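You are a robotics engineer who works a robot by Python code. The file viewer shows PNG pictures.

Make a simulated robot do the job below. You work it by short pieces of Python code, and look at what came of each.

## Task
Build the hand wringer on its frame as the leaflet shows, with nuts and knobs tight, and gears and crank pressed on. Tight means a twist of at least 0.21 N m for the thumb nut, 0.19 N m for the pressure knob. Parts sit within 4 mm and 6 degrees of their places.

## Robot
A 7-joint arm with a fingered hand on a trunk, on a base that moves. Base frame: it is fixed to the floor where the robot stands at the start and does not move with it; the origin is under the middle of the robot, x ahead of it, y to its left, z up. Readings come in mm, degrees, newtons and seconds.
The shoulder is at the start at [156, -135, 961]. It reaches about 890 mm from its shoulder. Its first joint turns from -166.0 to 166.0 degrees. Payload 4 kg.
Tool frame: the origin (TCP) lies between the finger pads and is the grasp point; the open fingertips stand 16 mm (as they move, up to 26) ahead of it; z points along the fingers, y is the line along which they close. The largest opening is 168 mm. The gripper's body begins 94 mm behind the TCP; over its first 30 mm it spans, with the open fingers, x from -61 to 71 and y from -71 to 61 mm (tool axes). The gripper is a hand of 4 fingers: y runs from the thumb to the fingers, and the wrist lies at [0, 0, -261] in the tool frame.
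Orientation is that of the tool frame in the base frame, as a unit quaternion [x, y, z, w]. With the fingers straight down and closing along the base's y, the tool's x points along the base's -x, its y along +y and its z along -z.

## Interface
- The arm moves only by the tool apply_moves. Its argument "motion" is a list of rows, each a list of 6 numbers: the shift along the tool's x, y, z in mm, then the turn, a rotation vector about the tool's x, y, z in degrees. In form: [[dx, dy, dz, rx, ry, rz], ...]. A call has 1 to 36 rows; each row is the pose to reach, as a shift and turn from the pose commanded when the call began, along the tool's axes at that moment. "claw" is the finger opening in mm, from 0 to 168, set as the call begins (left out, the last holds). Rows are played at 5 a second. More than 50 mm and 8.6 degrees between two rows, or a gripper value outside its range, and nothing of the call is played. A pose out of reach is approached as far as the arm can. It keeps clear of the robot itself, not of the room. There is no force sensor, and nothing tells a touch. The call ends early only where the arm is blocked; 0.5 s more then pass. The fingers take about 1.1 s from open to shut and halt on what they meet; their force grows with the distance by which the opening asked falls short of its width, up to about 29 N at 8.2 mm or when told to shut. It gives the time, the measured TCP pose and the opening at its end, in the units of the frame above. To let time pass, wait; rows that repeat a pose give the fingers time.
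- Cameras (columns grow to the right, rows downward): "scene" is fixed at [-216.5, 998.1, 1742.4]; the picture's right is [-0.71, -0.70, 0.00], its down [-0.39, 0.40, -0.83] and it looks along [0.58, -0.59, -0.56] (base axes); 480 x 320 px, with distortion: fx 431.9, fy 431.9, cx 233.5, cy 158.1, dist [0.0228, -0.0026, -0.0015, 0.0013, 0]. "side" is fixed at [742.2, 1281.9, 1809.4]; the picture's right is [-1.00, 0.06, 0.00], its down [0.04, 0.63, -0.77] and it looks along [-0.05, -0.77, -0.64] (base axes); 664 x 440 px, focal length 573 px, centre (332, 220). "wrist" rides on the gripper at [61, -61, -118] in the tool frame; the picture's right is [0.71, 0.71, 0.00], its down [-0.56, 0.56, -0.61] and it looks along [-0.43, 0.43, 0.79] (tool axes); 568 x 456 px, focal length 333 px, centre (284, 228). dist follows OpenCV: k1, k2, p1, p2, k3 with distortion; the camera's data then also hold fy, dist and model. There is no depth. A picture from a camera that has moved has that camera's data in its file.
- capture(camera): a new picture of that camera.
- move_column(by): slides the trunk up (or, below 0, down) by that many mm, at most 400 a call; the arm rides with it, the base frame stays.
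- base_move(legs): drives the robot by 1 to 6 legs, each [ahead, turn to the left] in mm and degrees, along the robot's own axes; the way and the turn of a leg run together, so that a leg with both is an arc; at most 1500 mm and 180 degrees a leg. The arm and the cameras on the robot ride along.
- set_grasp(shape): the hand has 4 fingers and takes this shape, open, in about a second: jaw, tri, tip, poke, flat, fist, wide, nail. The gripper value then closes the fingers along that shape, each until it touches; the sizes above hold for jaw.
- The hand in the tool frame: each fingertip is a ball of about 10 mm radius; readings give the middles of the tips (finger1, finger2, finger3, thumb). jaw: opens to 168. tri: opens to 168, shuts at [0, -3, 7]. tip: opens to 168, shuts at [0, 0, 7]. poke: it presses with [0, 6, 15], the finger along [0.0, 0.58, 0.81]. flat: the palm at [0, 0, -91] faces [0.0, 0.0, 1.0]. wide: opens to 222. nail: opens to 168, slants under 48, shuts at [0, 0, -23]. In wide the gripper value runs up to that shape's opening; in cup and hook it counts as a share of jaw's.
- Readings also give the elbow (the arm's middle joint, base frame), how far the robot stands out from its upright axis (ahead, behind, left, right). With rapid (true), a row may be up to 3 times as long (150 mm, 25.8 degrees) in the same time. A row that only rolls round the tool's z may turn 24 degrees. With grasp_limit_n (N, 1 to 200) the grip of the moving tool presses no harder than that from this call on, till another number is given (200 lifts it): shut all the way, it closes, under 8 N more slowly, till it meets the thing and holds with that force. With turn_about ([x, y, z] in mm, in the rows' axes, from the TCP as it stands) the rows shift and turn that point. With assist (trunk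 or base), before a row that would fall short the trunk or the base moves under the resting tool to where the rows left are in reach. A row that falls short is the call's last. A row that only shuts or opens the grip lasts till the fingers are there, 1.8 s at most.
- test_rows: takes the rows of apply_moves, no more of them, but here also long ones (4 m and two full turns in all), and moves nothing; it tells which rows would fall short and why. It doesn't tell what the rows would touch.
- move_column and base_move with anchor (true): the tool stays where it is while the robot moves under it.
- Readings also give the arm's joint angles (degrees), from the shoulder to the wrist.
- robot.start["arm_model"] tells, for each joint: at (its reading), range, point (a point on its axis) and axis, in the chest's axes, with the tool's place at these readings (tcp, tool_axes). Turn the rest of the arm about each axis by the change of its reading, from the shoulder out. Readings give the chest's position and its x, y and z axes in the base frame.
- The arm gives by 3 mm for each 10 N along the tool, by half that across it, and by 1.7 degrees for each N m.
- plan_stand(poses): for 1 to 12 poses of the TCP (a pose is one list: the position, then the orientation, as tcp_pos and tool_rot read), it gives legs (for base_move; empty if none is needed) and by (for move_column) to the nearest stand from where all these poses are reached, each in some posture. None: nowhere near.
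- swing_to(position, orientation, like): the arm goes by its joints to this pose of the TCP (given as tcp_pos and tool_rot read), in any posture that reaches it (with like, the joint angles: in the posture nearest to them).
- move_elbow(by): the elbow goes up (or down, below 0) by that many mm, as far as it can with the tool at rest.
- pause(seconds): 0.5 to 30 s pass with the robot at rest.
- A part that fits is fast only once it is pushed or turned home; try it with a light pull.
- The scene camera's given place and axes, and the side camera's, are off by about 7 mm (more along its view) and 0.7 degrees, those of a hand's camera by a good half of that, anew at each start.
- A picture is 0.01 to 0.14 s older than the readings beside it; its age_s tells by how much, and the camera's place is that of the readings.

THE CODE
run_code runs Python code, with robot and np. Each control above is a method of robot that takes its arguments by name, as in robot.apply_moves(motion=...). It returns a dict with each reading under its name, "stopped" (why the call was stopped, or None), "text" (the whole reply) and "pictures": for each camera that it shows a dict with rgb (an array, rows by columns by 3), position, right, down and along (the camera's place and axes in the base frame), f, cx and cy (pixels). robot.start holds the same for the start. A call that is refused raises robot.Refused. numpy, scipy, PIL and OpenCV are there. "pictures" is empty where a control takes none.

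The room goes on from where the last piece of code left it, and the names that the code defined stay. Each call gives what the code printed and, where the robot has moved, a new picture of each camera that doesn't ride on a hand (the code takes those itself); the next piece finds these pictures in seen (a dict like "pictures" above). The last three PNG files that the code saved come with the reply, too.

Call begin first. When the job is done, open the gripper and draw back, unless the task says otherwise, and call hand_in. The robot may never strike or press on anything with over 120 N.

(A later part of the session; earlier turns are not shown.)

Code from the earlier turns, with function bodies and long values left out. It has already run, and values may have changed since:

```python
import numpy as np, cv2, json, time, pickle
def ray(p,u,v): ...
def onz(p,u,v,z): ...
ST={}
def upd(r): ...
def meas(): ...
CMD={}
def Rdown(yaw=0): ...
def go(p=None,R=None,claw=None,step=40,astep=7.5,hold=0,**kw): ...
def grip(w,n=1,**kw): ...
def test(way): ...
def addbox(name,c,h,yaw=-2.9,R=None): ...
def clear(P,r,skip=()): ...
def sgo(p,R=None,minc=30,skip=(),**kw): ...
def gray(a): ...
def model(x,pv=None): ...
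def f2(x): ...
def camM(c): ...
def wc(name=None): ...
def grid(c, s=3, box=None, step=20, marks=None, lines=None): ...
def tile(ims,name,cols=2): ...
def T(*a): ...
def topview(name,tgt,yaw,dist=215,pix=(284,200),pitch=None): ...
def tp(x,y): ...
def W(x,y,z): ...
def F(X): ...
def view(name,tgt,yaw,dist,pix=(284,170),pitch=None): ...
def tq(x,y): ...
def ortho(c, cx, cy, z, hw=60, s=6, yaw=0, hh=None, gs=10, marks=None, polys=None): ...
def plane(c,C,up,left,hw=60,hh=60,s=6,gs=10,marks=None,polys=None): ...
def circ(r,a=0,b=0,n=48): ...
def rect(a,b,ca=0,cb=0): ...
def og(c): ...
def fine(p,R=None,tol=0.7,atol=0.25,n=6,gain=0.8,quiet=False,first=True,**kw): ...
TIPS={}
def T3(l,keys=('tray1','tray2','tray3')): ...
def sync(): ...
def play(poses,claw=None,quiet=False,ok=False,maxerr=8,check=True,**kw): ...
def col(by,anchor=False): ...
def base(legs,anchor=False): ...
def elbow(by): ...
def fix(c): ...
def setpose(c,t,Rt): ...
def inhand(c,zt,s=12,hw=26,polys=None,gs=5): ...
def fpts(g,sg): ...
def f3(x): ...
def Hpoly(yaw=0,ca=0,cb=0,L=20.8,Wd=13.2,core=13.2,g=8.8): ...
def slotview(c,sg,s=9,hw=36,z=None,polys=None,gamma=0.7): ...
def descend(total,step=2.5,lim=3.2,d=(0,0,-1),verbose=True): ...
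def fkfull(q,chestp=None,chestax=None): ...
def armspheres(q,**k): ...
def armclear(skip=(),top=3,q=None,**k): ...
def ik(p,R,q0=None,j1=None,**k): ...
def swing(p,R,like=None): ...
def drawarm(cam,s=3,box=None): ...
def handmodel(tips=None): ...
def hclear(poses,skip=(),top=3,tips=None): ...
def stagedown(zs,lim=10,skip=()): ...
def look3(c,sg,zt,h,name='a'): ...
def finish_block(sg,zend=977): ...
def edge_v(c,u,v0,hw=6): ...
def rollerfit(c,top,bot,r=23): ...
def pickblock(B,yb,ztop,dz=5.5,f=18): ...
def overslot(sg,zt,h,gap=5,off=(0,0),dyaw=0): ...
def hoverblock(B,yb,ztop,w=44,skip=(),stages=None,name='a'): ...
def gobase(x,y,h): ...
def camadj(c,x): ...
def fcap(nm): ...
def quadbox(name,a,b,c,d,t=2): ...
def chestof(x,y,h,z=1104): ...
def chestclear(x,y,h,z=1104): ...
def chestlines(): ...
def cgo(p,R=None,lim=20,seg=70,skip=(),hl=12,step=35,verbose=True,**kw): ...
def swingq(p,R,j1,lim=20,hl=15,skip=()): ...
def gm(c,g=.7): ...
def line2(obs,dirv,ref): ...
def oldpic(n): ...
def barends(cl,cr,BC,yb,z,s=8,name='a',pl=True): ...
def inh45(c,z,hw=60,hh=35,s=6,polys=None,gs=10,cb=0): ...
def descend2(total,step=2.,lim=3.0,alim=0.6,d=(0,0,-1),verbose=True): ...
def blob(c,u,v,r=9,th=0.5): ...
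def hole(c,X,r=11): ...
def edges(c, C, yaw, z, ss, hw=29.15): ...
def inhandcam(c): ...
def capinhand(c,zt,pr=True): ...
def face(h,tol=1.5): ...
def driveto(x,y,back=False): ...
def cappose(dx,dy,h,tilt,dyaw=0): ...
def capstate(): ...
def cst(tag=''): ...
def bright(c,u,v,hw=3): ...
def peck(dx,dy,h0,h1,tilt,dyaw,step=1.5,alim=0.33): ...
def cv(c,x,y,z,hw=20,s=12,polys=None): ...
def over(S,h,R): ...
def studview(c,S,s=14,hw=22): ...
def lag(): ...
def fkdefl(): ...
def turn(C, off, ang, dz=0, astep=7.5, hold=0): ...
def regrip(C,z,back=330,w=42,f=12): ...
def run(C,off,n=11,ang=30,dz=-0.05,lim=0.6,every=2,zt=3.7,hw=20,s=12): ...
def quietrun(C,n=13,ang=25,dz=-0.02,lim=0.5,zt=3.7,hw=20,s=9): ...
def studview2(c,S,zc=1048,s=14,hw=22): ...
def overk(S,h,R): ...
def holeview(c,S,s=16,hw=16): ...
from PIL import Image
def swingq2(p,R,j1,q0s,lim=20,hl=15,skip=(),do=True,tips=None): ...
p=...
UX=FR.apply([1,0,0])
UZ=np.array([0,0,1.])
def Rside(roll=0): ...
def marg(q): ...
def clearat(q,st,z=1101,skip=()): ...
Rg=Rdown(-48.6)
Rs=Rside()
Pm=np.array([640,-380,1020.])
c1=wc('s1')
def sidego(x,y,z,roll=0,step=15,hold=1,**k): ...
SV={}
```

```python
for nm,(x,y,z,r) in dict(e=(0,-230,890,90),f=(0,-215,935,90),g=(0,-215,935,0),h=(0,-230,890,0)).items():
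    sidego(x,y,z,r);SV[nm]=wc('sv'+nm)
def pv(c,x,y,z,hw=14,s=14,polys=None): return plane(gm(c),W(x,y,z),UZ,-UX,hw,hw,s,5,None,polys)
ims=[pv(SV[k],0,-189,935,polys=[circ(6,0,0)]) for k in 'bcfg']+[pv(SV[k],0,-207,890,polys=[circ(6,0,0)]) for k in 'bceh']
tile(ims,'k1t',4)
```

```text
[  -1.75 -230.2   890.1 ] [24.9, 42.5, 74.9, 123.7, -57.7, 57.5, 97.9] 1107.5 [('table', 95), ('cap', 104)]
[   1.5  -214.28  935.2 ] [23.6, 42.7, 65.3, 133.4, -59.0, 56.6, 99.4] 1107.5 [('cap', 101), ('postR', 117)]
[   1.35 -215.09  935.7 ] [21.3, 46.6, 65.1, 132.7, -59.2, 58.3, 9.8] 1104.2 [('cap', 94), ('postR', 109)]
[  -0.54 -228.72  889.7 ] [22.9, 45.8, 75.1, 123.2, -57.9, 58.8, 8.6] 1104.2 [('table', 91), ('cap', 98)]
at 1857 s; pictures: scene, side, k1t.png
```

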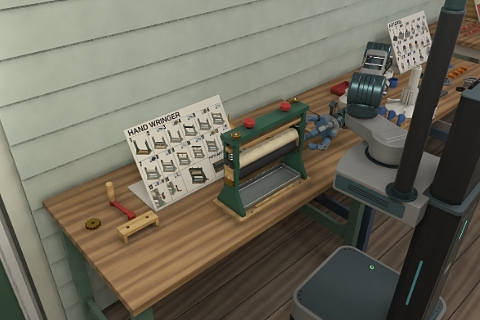

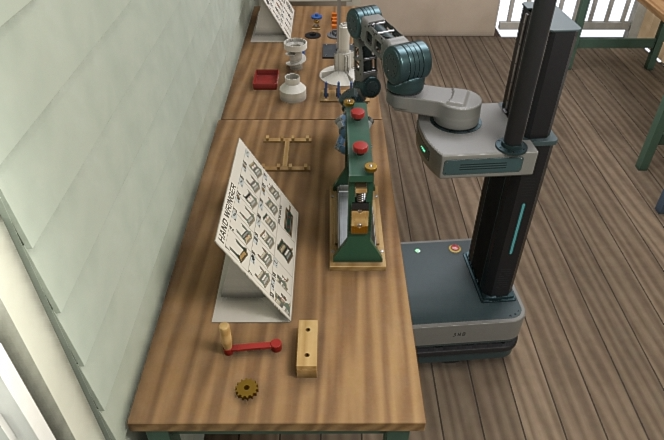

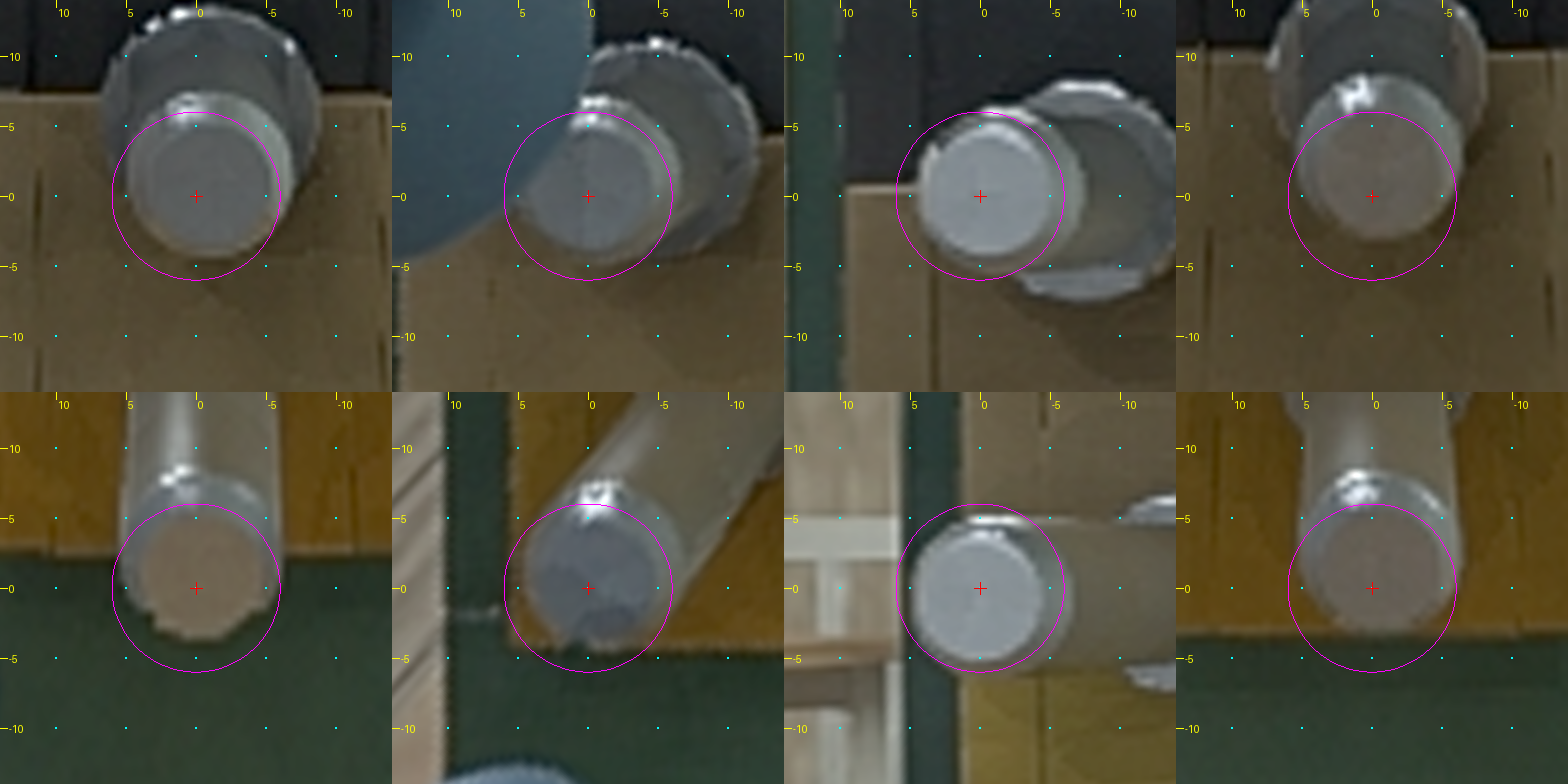

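```python
JU=np.array([0.5,-188.7,935.5]);JL=np.array([0.3,-206.5,890.3])
sidego(0,-300,930,0,step=25,hold=0)
swingq2(Pm,Rg,25,[25,-6,-16,130,0,66,-59])
G1=np.array([831.5,-144,751.])
for yaw in [-48.6,-138.6,41.4]:
    Rr=Rdown(yaw);print(yaw,hclear([(np.r_[G1[:2],757],Rr)],skip=('table',),tips=TIPS['jaw',60]),hclear([(np.r_[G1[:2],757],Rr)],skip=('table',),tips=TIPS['jaw',80]), Rr.apply([61,-61,-118]))
```

```text
[   1.51 -299.43  931.1 ] [30.7, 42.6, 68.6, 118.7, -72.1, 67.6, 25.9] 1104.2 [('nb', 100), ('cap', 120)]
plan [ 25.  -6. -16. 130.  -0.  66. -59.] ('nb', 98) ('j1', 78) mid [ 572. -313.  906.] [ 587. -342.  914.] [ 611. -367.  946.]
swing t 1862.3 tcp [ 640.2 -380.5 1024.4] err [ 0.2 -0.5  1.4] [0.15 0.06 0.03] w 51.9 q [24.1, -4.2, -15.9, 130.3, -0.2, 65.7, -60.0] chz 1107.3 
[('cap', 104), ('postR', 119), ('nutR', 128)] [24.1, -4.2, -15.9, 130.3, -0.2, 65.7, -60.0]
-48.6 [('leaf', 14), ('oil', 16), ('leaffoot', 34)] [('leaf', 11), ('oil', 15), ('leaffoot', 28)] [-86.1    5.42 118.  ]
-138.6 [('leaf', -15), ('oil', 16), ('leaffoot', 34)] [('leaf', -15), ('oil', 15), ('leaffoot', 28)] [  5.42  86.1  118.  ]
41.4 [('leaf', 15), ('oil', 16), ('leaffoot', 35)] [('leaf', 11), ('oil', 15), ('leaffoot', 28)] [ -5.42 -86.1  118.  ]
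at 1862 s; pictures: scene, side
```

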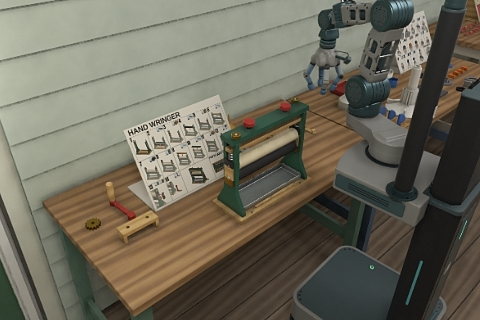

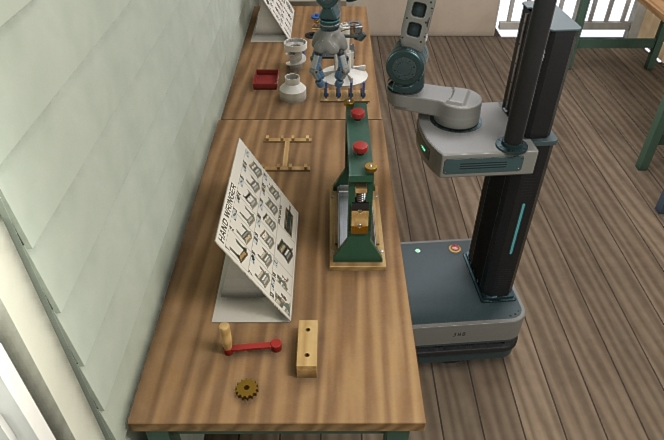

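```python
grip(62,1,quiet=True)
cgo(np.array([760,-290,1000.]),Rg)
cgo(np.array([815,-180,900.]),Rg,lim=20,hl=15)
go(CMD['p'],hold=1,quiet=True);ca=wc('g1a')
cgo(np.array([815,-180,900.]),Rdown(41.4),lim=20,hl=15)
go(CMD['p'],hold=1,quiet=True);cb=wc('g1b')
tile([Image.fromarray(gm(k)['rgb']).resize((852,684),Image.LANCZOS) for k in (ca,cb)]+[ortho(gm(k),G1[0],G1[1],751,hw=35,s=10,gs=5) for k in (ca,cb)],'k1t',2)
```

```text
[ 680.3 -349.8 1016.5] [18.8, -4.7, -8.7, 125.0, -0.2, 63.8, -54.2] [('cap', 93)] ('cap', 116)
[ 721.  -319.3 1008. ] [14.4, -5.3, -1.1, 118.8, 0.0, 62.5, -49.4] [('cap', 85)] ('nutR', 104)
[ 759.1 -288.7 1001.5] [10.7, -5.7, 6.6, 111.4, -0.1, 62.1, -45.2] [('cap', 80)] ('nutR', 103)
[ 777.3 -253.   967.7] [7.1, -6.5, 12.8, 110.5, -0.1, 56.8, -40.7] [('cap', 76)] ('nutR', 97)
[ 795.6 -218.4  933.9] [3.8, -7.2, 19.8, 108.1, -0.1, 52.2, -36.8] [('cap', 74)] ('nutR', 87)
[ 814.5 -180.9  899.8] [0.5, -7.7, 27.8, 103.6, -0.1, 48.7, -33.0] [('cap', 72)] ('leaf', 51)
[ 817.1 -179.5  900.3] [2.9, -11.0, 28.0, 103.1, -0.1, 49.0, -50.2] [('cap', 75)] ('leaf', 39)
[ 814.6 -181.4  901. ] [5.2, -14.4, 28.1, 102.9, 0.0, 49.2, -67.2] [('cap', 78)] ('leaf', 37)
[ 813.7 -181.4  899.6] [7.5, -17.6, 28.4, 102.5, 0.1, 49.3, -84.1] [('cap', 81)] ('leaf', 41)
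[ 814.7 -180.   900.4] [9.7, -20.7, 28.9, 101.7, 0.2, 49.6, -101.6] [('cap', 85)] ('leaf', 54)
[ 815.2 -180.5  902. ] [11.9, -23.7, 29.1, 101.3, 0.1, 49.6, -118.4] [('cap', 90)] ('leaf', 50)
at 1875 s; pictures: scene, side, k1t.png
```

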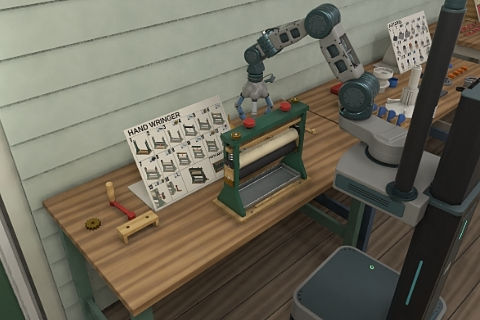

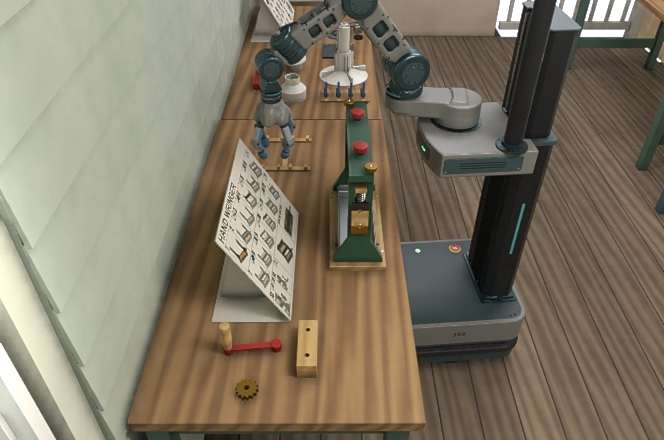

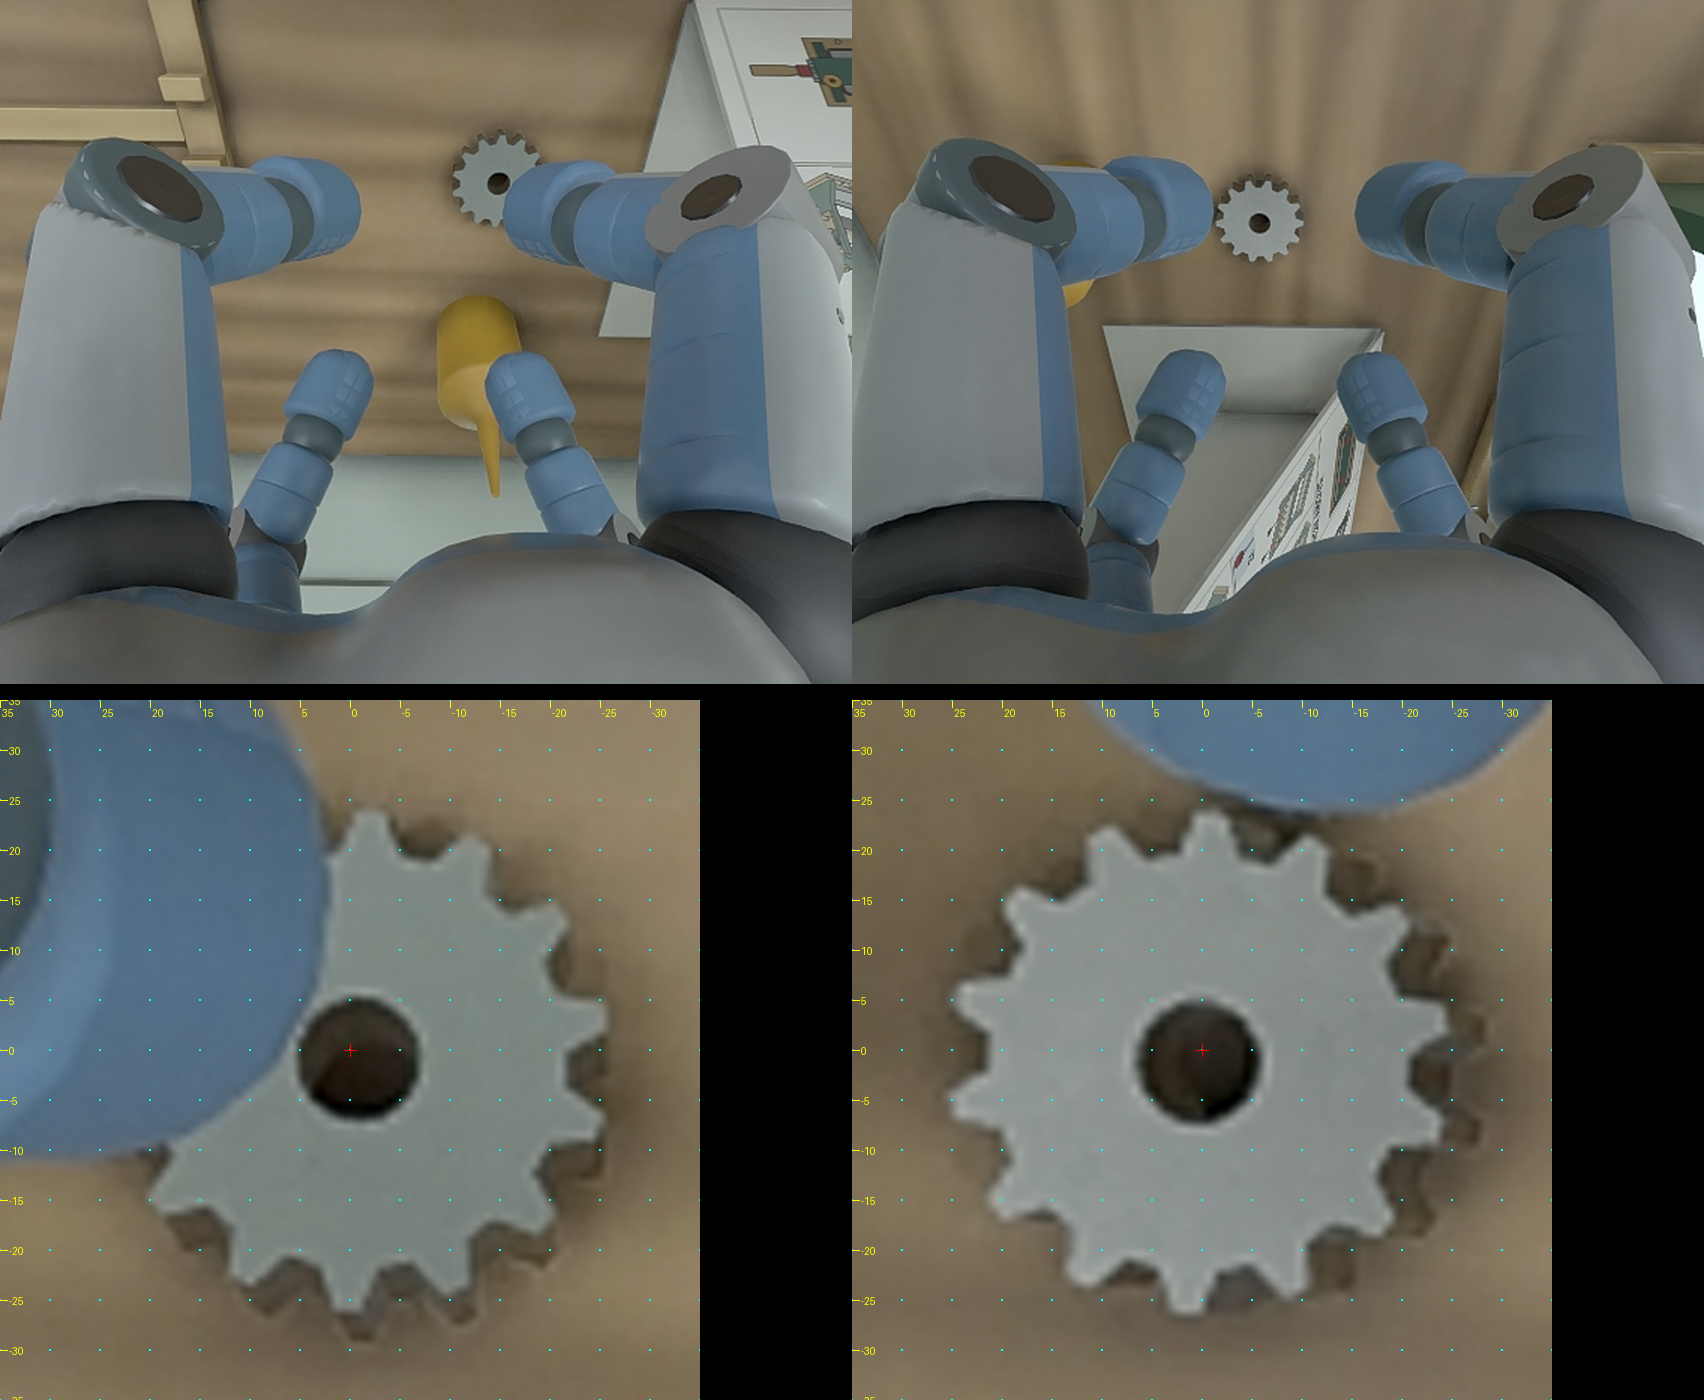

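```python
A=Image.fromarray(oldpic('056')['rgb']).rotate(180);B=Image.fromarray(oldpic('060')['rgb']).rotate(180)
def cr(im,x0,y0,x1,y1,s): return im.crop((x0,y0,x1,y1)).resize(((x1-x0)*s,(y1-y0)*s),Image.BICUBIC)
ox,oy=568-430,456-145
i1=cr(A,ox+62,oy+74,ox+96,oy+128,16);i2=cr(A,ox+148,oy+40,ox+174,oy+84,19)
ox2,oy2=0,456-150
i3=cr(B,365,oy2+64,392,oy2+100,22)
tile([i1,i2,i3],'k1t',3)
```

```text
at 1875 s; pictures: k1t.png
```

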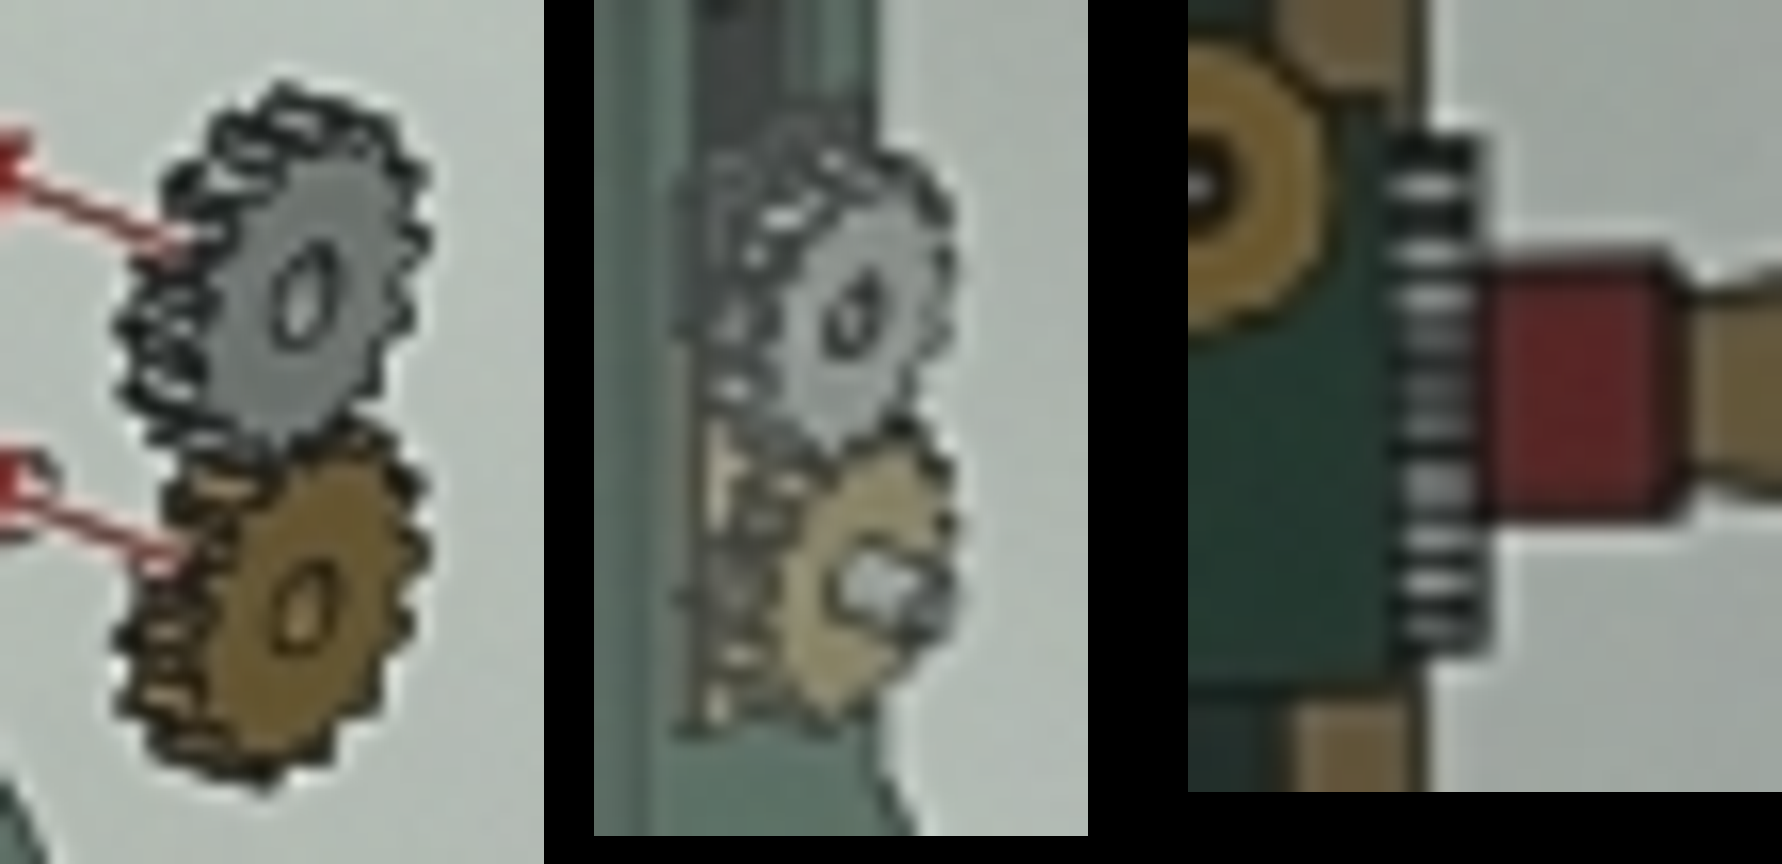

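```python
print(onz(cb,354,220.5,740),onz(cb,167.3,217.3,740),onz(ca,463,1,740),onz(ca,399,224,740))
print('oil base front',onz(ca,318,196.5,738),'tip',ray(ca,330,330))
G1=np.array([830.5,-144.3,750.]);Rg1=Rdown(41.4)
go(np.r_[G1[:2]+[-8,-12],830],Rg1,step=15,quiet=True);print(armclear(),hclear([(CMD['p'],Rg1)],tips=TIPS['jaw',60]))
go(np.r_[G1[:2],790],Rg1,step=10,hold=1);print(armclear(),hclear([(CMD['p'],Rg1)],tips=TIPS['jaw',60]))
c=wc('g1');z=c['Rt'].inv().apply(G1-c['tcp']);print(z)
tile([Image.fromarray(gm(c)['rgb']).resize((852,684),Image.LANCZOS),inhand(gm(c),z[2],10,34,[circ(25,-z[0],z[1]),circ(6.2,-z[0],z[1])])],'k1t',2)
```

```text
[752.17 -55.27 740.  ] [945.41 -68.92 740.  ] [754.22 -57.09 740.  ] [945.7  -70.86 740.  ]
oil base front [ 909.13 -154.99  738.  ] tip (array([ 730.7 , -176.43, 1017.41]), array([ 0.82,  0.08, -0.57]))
[('leaf', 75), ('cap', 86), ('postR', 96)] [('leaf', 34), ('oil', 43), ('oil2', 50)]
 t 1878.0 tcp [ 830.1 -143.6  790.7] err [-0.4  0.7  0.7] [-0.07 -0.15 -0.07] w 61.7 q [8.1, -22.9, 47.7, 95.0, 0.1, 37.2, -115.3] chz 1107.3 
[('leaf', 49), ('cap', 84), ('nutR', 90)] [('leaf', 18), ('oil', 24), ('table', 34)]
[-0.21 -0.8  40.98]
at 1878 s; pictures: scene, side, k1t.png
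```

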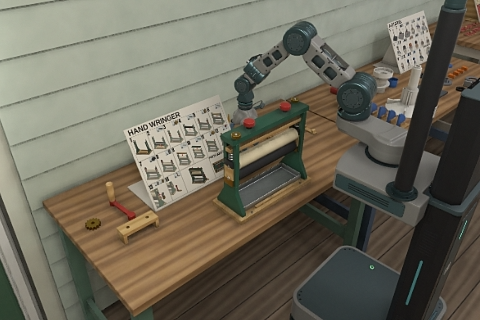

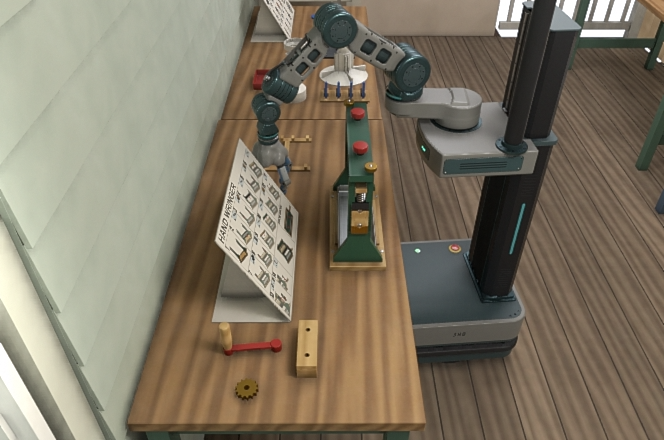

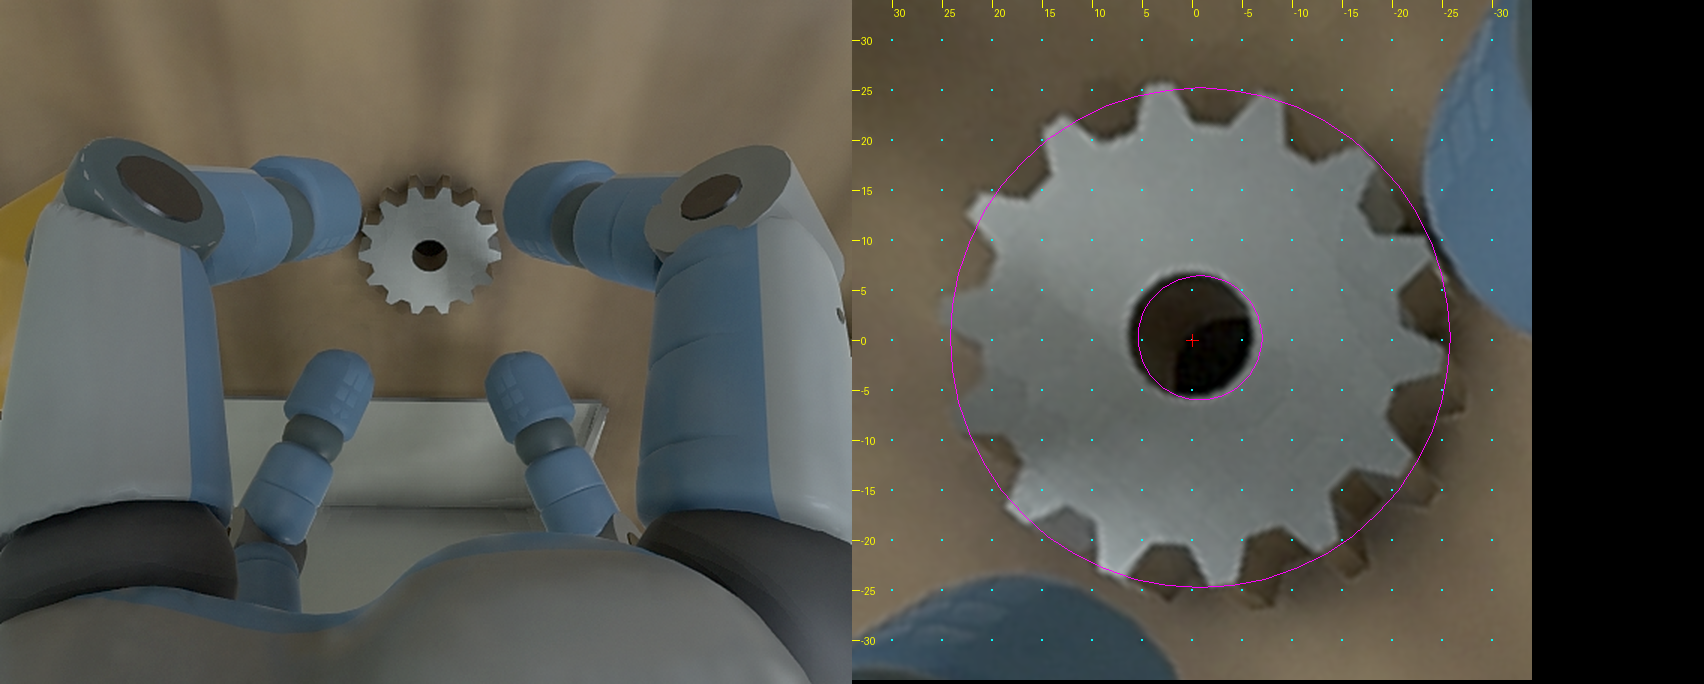

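```python
go(np.r_[G1[:2],763],Rg1,step=7,quiet=True)
ok=descend2(9,1.5,lim=1.8,alim=0.7)
print(CMD['p'],meas()[0],ST['fingertips'])
c=wc('g1');z=c['Rt'].inv().apply(G1-c['tcp']);print(z)
tile([Image.fromarray(gm(c)['rgb']).resize((852,684),Image.LANCZOS),inhand(gm(c),z[2],10,34,[circ(25,-z[0],z[1]),circ(6.2,-z[0],z[1])])],'k1t',2)
```

```text
[ 252.98 -139.65  761.7 ] [0.97 0.46 0.2 ] [-0.1  -0.05 -0.18] 61.7
[ 251.8  -140.02  759.9 ] [-0.21  0.09 -0.1 ] [ 0.05 -0.1  -0.07] 61.7
[ 251.07 -139.67  758.5 ] [-0.93  0.45  0.  ] [ 0.05 -0.1  -0.07] 61.7
[ 251.26 -139.45  758.2 ] [-0.74  0.66  1.2 ] [ 0.05 -0.1  -0.07] 61.8
[ 251.37 -139.55  758.2 ] [-0.63  0.56  2.7 ] [ 0.05 -0.1  -0.07] 61.8
[ 830.5 -144.3  755.5] [ 829.9 -143.7  758.2] [[39.7, 0.3, 7.7], [-0.1, 39.7, 6.9], [-40.9, -0.5, 6.7], [-0.2, -40.6, 7.1]]
[ 0.06 -0.86  8.23]
at 1882 s; pictures: scene, side, k1t.png
```

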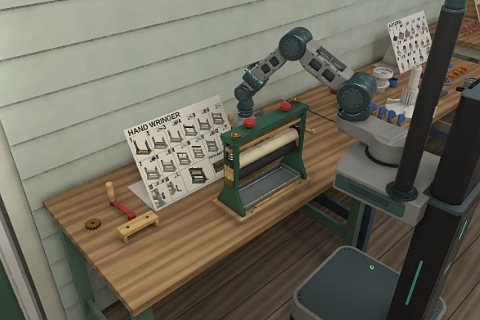

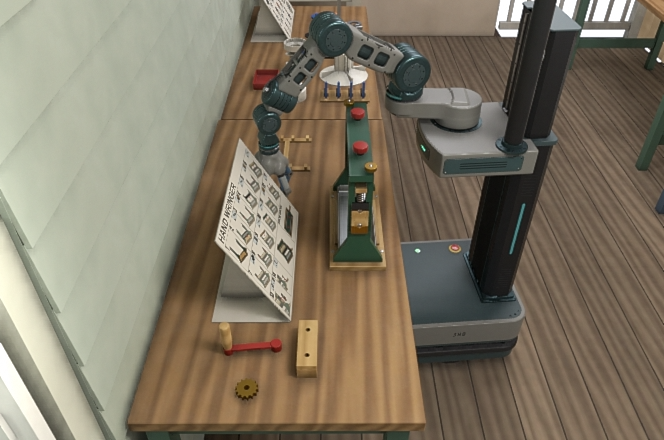

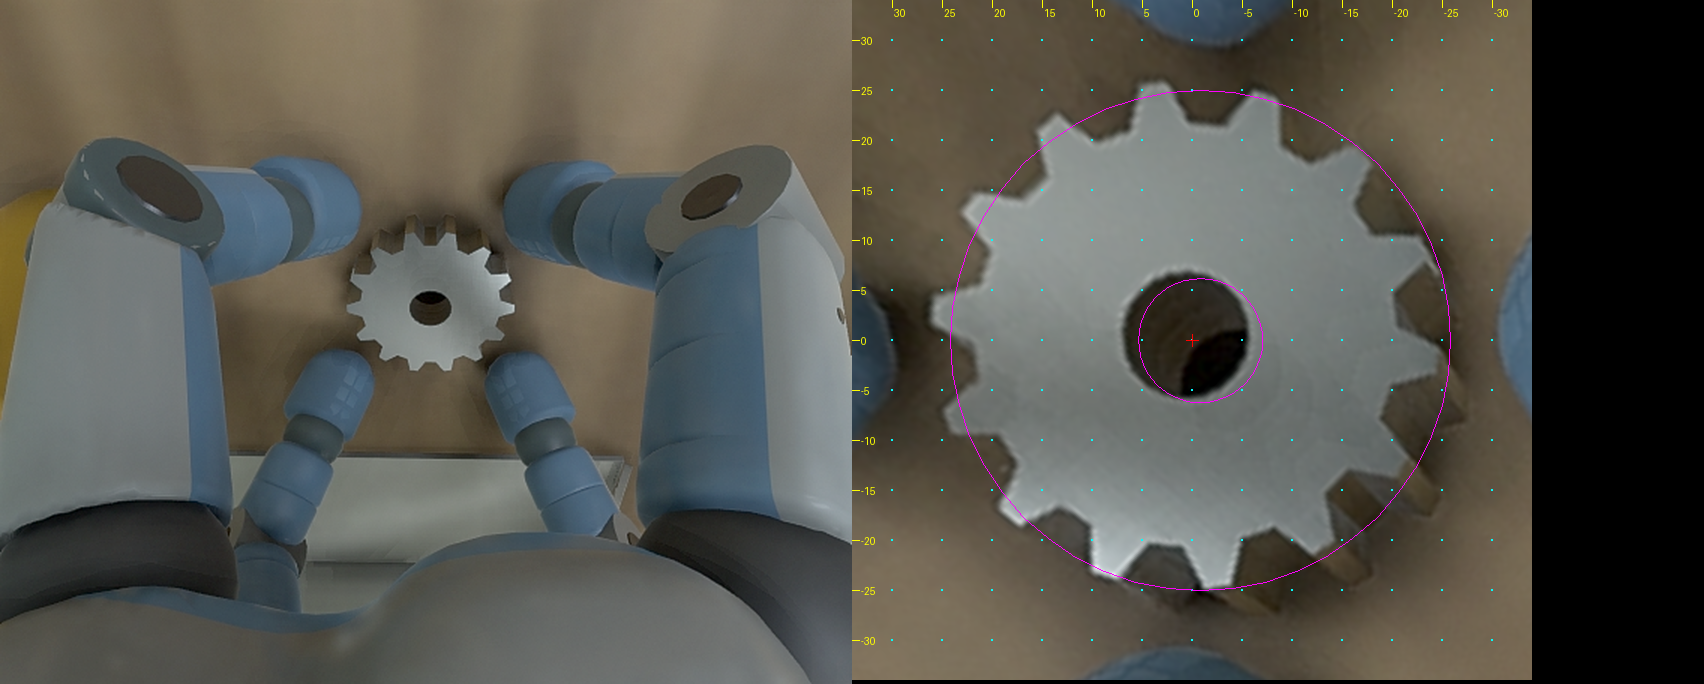

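```python
go(np.r_[G1[:2],757.8],Rg1,quiet=True)
grip(0,4,grasp_limit_n=12);print(ST['fingertips'])
ca=wc('g1')
ok=descend2(20,4.,lim=3.5,alim=0.8,d=(0,0,1));print(ST['fingertips'])
c=wc('g1')
tile([inhand(gm(k),7,10,34,[circ(25,0,0),circ(6.2,0,0)]) for k in (ca,c)]+[Image.fromarray(gm(c)['rgb'])],'k1t',3)
```

```text
t 1884.2 tcp [ 831.3 -144.5  758.2] err [ 0.8 -0.2  0.4] [ 0.04 -0.11 -0.07] w 41.0 q [7.9, -22.5, 53.1, 93.0, 0.1, 33.9, -115.6] chz 1107.3 
[[28.6, 0.0, 5.9], [0.0, 29.6, 6.1], [-29.0, 0.7, 5.8], [0.3, -27.6, 6.4]]
[ 250.53 -140.6   761.4 ] [-1.47 -0.49 -0.4 ] [ 0.05 -0.1  -0.07] 41.0
[ 252.33 -138.89  765.2 ] [ 0.33  1.22 -0.6 ] [-0.1  -0.05 -0.07] 41.0
[ 251.08 -139.77  770.1 ] [-0.92  0.35  0.3 ] [-0.1  -0.05 -0.07] 41.0
[ 251.32 -140.45  774.  ] [-0.68 -0.34  0.2 ] [-0.1  -0.05 -0.07] 41.0
[ 251.08 -139.77  779.4 ] [-0.92  0.35  1.6 ] [-0.15  0.06 -0.18] 41.0
[[28.6, 0.0, 5.9], [0.0, 29.6, 6.1], [-29.0, 0.7, 5.8], [0.3, -27.6, 6.4]]
too big (2040, 680)
at 1887 s; pictures: scene, side
```

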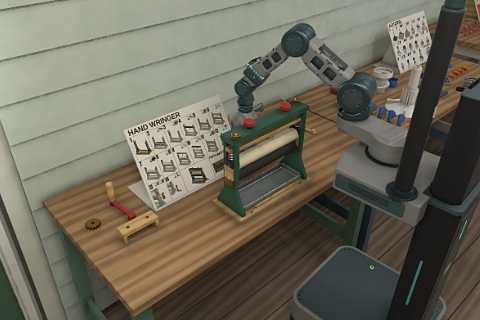

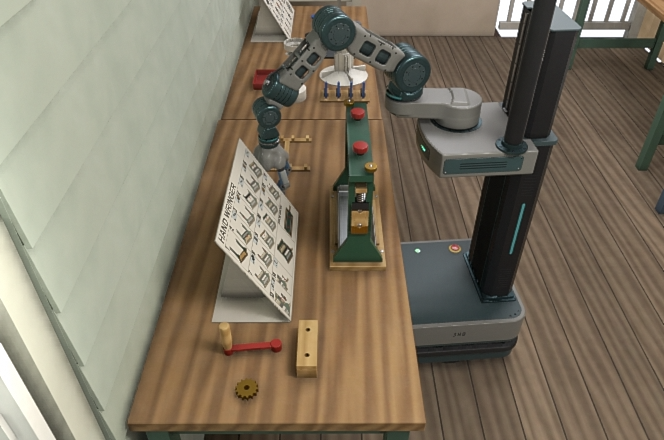

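```python
tile([inhand(gm(k),7,10,34,[circ(25,0,0),circ(6.2,0,0)]) for k in (ca,c)]+[Image.fromarray(gm(k)['rgb']) for k in (ca,c)],'k1t',2)
```

```text
at 1887 s; pictures: k1t.png
```

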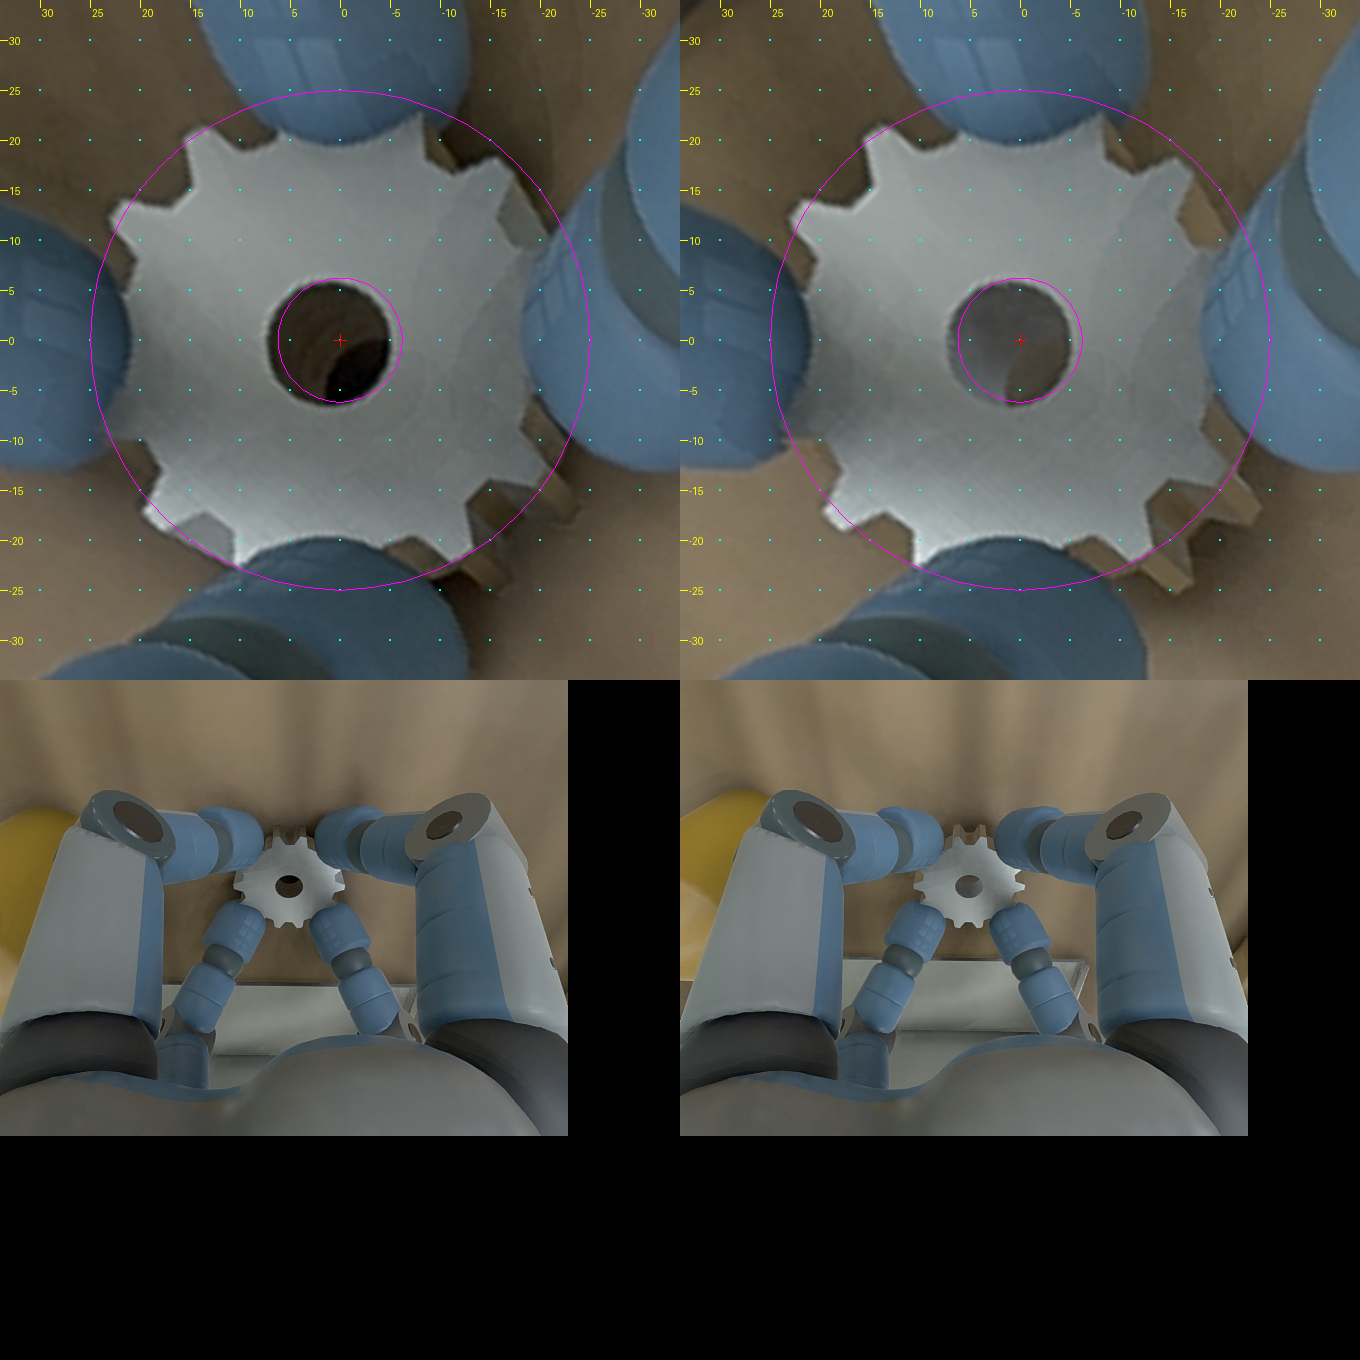

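```python
go(np.r_[G1[:2]+[-8,-12],830],Rg1,step=12,quiet=True)
cgo(np.array([800,-200,900.]),Rg1,step=20)
cgo(np.array([740,-300,1000.]),Rg1,step=25)
cgo(Pm,Rg,step=25)
c=wc('g1');print(ST['grip_width'])
tile([inhand(gm(c),7,8,34,[circ(25,-0.3,1),circ(6.2,-0.3,1)])],'k1t',2)
swingq2(W(0,-300,935),Rside(5.5),30,[30,39,71,120,-66,63,18],do=False)
```

```text
[ 807.7 -178.7  865.5] [12.1, -24.4, 32.5, 104.0, 0.1, 43.5, -117.9] [('cap', 90)] ('leaf', 39)
[ 798.8 -201.5  901.2] [14.2, -24.6, 26.0, 106.3, 0.1, 47.6, -119.9] [('cap', 93)] ('leaf', 58)
[ 780.7 -235.7  934.5] [17.7, -24.8, 18.3, 110.2, 0.1, 51.4, -123.2] [('cap', 98)] ('leaf', 82)
[ 759.4 -266.7  965.9] [21.2, -24.9, 11.2, 112.9, 0.1, 55.8, -126.5] [('cap', 105)] ('nutR', 107)
[ 739.4 -298.3 1000.3] [24.7, -24.7, 4.7, 113.8, 0.1, 61.4, -130.2] [('cap', 112)] ('nutR', 103)
[ 719.7 -315.4 1004.8] [24.7, -21.6, 0.1, 118.3, -0.1, 61.4, -115.2] [('cap', 110)] ('nutR', 105)
[ 699.6 -333.2 1008.1] [24.4, -18.1, -4.1, 122.4, 0.6, 61.8, -100.8] [('cap', 109)] ('nutR', 108)
[ 680.4 -348.9 1012.5] [24.3, -14.0, -8.1, 125.5, 0.4, 62.5, -86.8] [('cap', 107)] ('nutR', 117)
[ 658.4 -365.7 1017.4] [24.6, -9.3, -12.1, 128.4, -0.4, 63.8, -73.0] [('cap', 106)] ('nutR', 132)
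[ 639.  -380.8 1021.7] [24.3, -4.7, -15.8, 130.7, 0.3, 65.3, -60.0] [('cap', 104)] ('cap', 146)
40.2
plan [ 30.  44.  68. 120. -71.  68.  30.] ('nb', 100) ('j1', 78) mid [ 609. -367.  948.] [ 584. -342.  916.] [ 569. -312.  910.]
at 1900 s; pictures: scene, side, k1t.png
```

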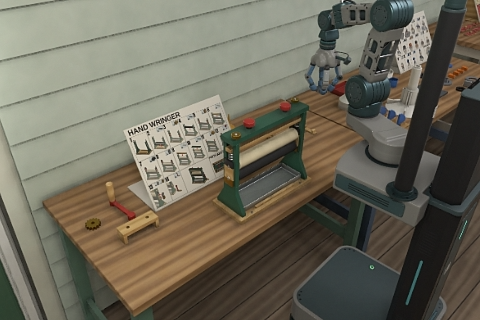

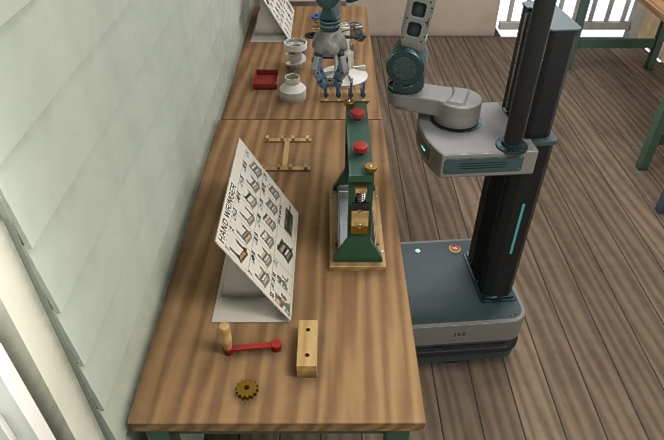

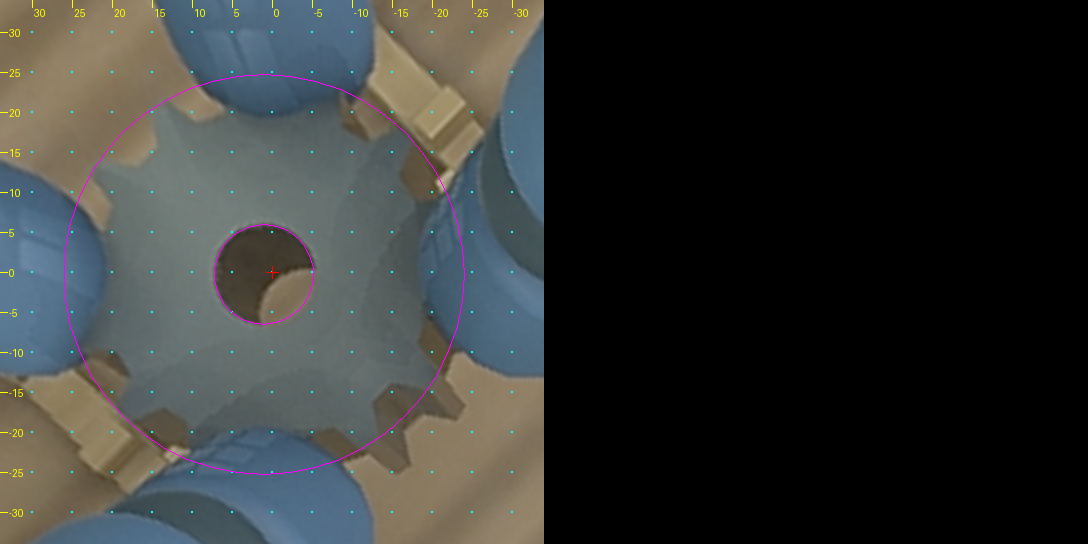

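```python
ROLL=5.5
swingq2(W(0,-300,935),Rside(ROLL),30,[30,39,71,120,-66,63,18])
goff=np.array([0.2,1.0,0]);GB=19.
def overj(J,gap,roll,off,B):
    R=Rside(roll);return W(J[0],J[1]-gap-B,J[2])-R.apply(off),R
p,Rr=overj(JU,60,ROLL,goff,GB);go(p,Rr,step=15,hold=1)
c=wc('g1');z=c['Rt'].inv().apply(W(*JU)-c['tcp']);print(z)
tile([inhand(gm(c),7,8,34,[circ(25,-0.3,1),circ(6.2,-0.3,1)]),inhand(gm(c),z[2],16,17,[circ(4.5,-z[0],z[1])]),Image.fromarray(gm(c)['rgb'])],'k1t',3)
```

```text
plan [ 30.  44.  68. 120. -71.  68.  30.] ('nb', 100) ('j1', 78) mid [ 609. -367.  948.] [ 584. -342.  916.] [ 569. -312.  910.]
Traceback (most recent call last):
  File "code253", line 2, in <module>
    swingq2(W(0,-300,935),Rside(ROLL),30,[30,39,71,120,-66,63,18])
    ~~~~~~~^^^^^^^^^^^^^^^^^^^^^^^^^^^^^^^^^^^^^^^^^^^^^^^^^^^^^^^
  File "code220", line 12, in swingq2
    swing(p,R,q);print(armclear(skip=skip),ST['joint angles'])
    ~~~~~^^^^^^^
Refused: it found no way there; nothing moved
at 1900 s; pictures: scene, side
```

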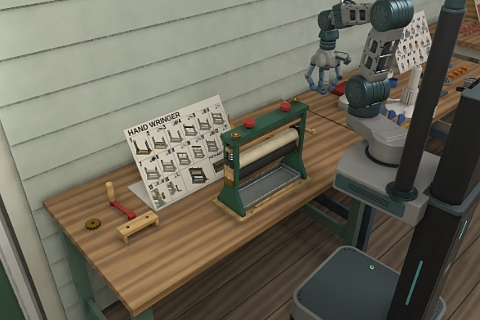

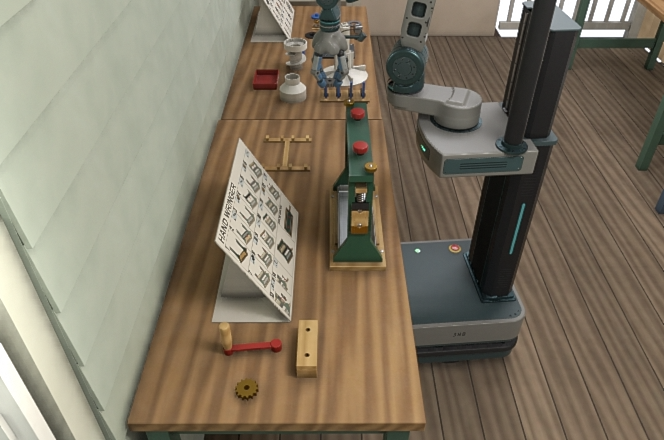

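```python
try:
    swingq2(W(0,-300,930),Rside(0),30,[30,39,71,120,-66,63,18])
except robot.Refused as e: print('refused',e)
print(ST['joint angles'],ST['grip_width'])
```

```text
plan [ 30.  43.  69. 119. -71.  68.  24.] ('nb', 99) ('j1', 78) mid [ 609. -368.  947.] [ 585. -343.  915.] [ 570. -314.  907.]
swing t 1904.2 tcp [ 569.2 -289.6  933.3] err [-0.05 -0.6  -0.2 ] [ 0.19 -0.08  0.01] w 40.2 q [31.5, 41.5, 67.4, 120.1, -72.2, 67.2, 25.7] chz 1101.6 
[('nb', 103), ('cap', 121), ('table', 134)] [31.5, 41.5, 67.4, 120.1, -72.2, 67.2, 25.7]
[31.5, 41.5, 67.4, 120.1, -72.2, 67.2, 25.7] 40.2
at 1904 s; pictures: scene, side
```

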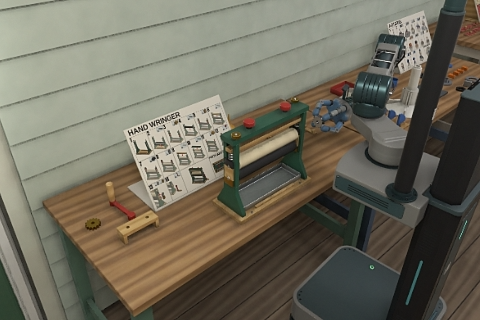

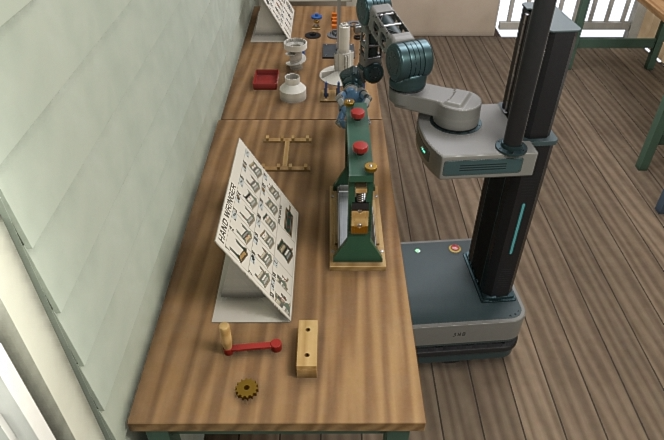

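```python
ROLL=5.5
goff=np.array([0.2,1.0,0]);GB=19.
def overj(J,gap,roll,off,B):
    R=Rside(roll);return W(J[0],J[1]-gap-B,J[2])-R.apply(off),R
print(test([overj(JU,g,ROLL,goff,GB) for g in (60,30,0,-12,-25)]))
p,Rr=overj(JU,60,ROLL,goff,GB);go(p,Rr,step=15,hold=1)
c=wc('g1');z=c['Rt'].inv().apply(W(*JU)-c['tcp']);print(z)
tile([inhand(gm(c),7,8,34,[circ(25,-0.3,1),circ(6.2,-0.3,1)]),inhand(gm(c),z[2],16,17,[circ(4.5,-z[0],z[1])]),Image.fromarray(gm(c)['rgb'])],'k1t',3)
```

```text
every row is in reach
fingertips at the last pose, as now bent (base frame): [[599.0, -167.0, 955.0], [595.0, -167.0, 914.0], [554.0, -164.0, 918.0], [559.0, -164.0, 958.0]]
 t 1905.6 tcp [ 572.8 -256.8  936. ] err [ 1.79 -0.28 -0.14] [-0.22 -0.03 -0.26] w 40.1 q [28.1, 42.9, 64.6, 126.8, -65.4, 63.7, 23.6] chz 1101.6 
[-0.47 -0.51 78.67]
at 1906 s; pictures: scene, side, k1t.png
```

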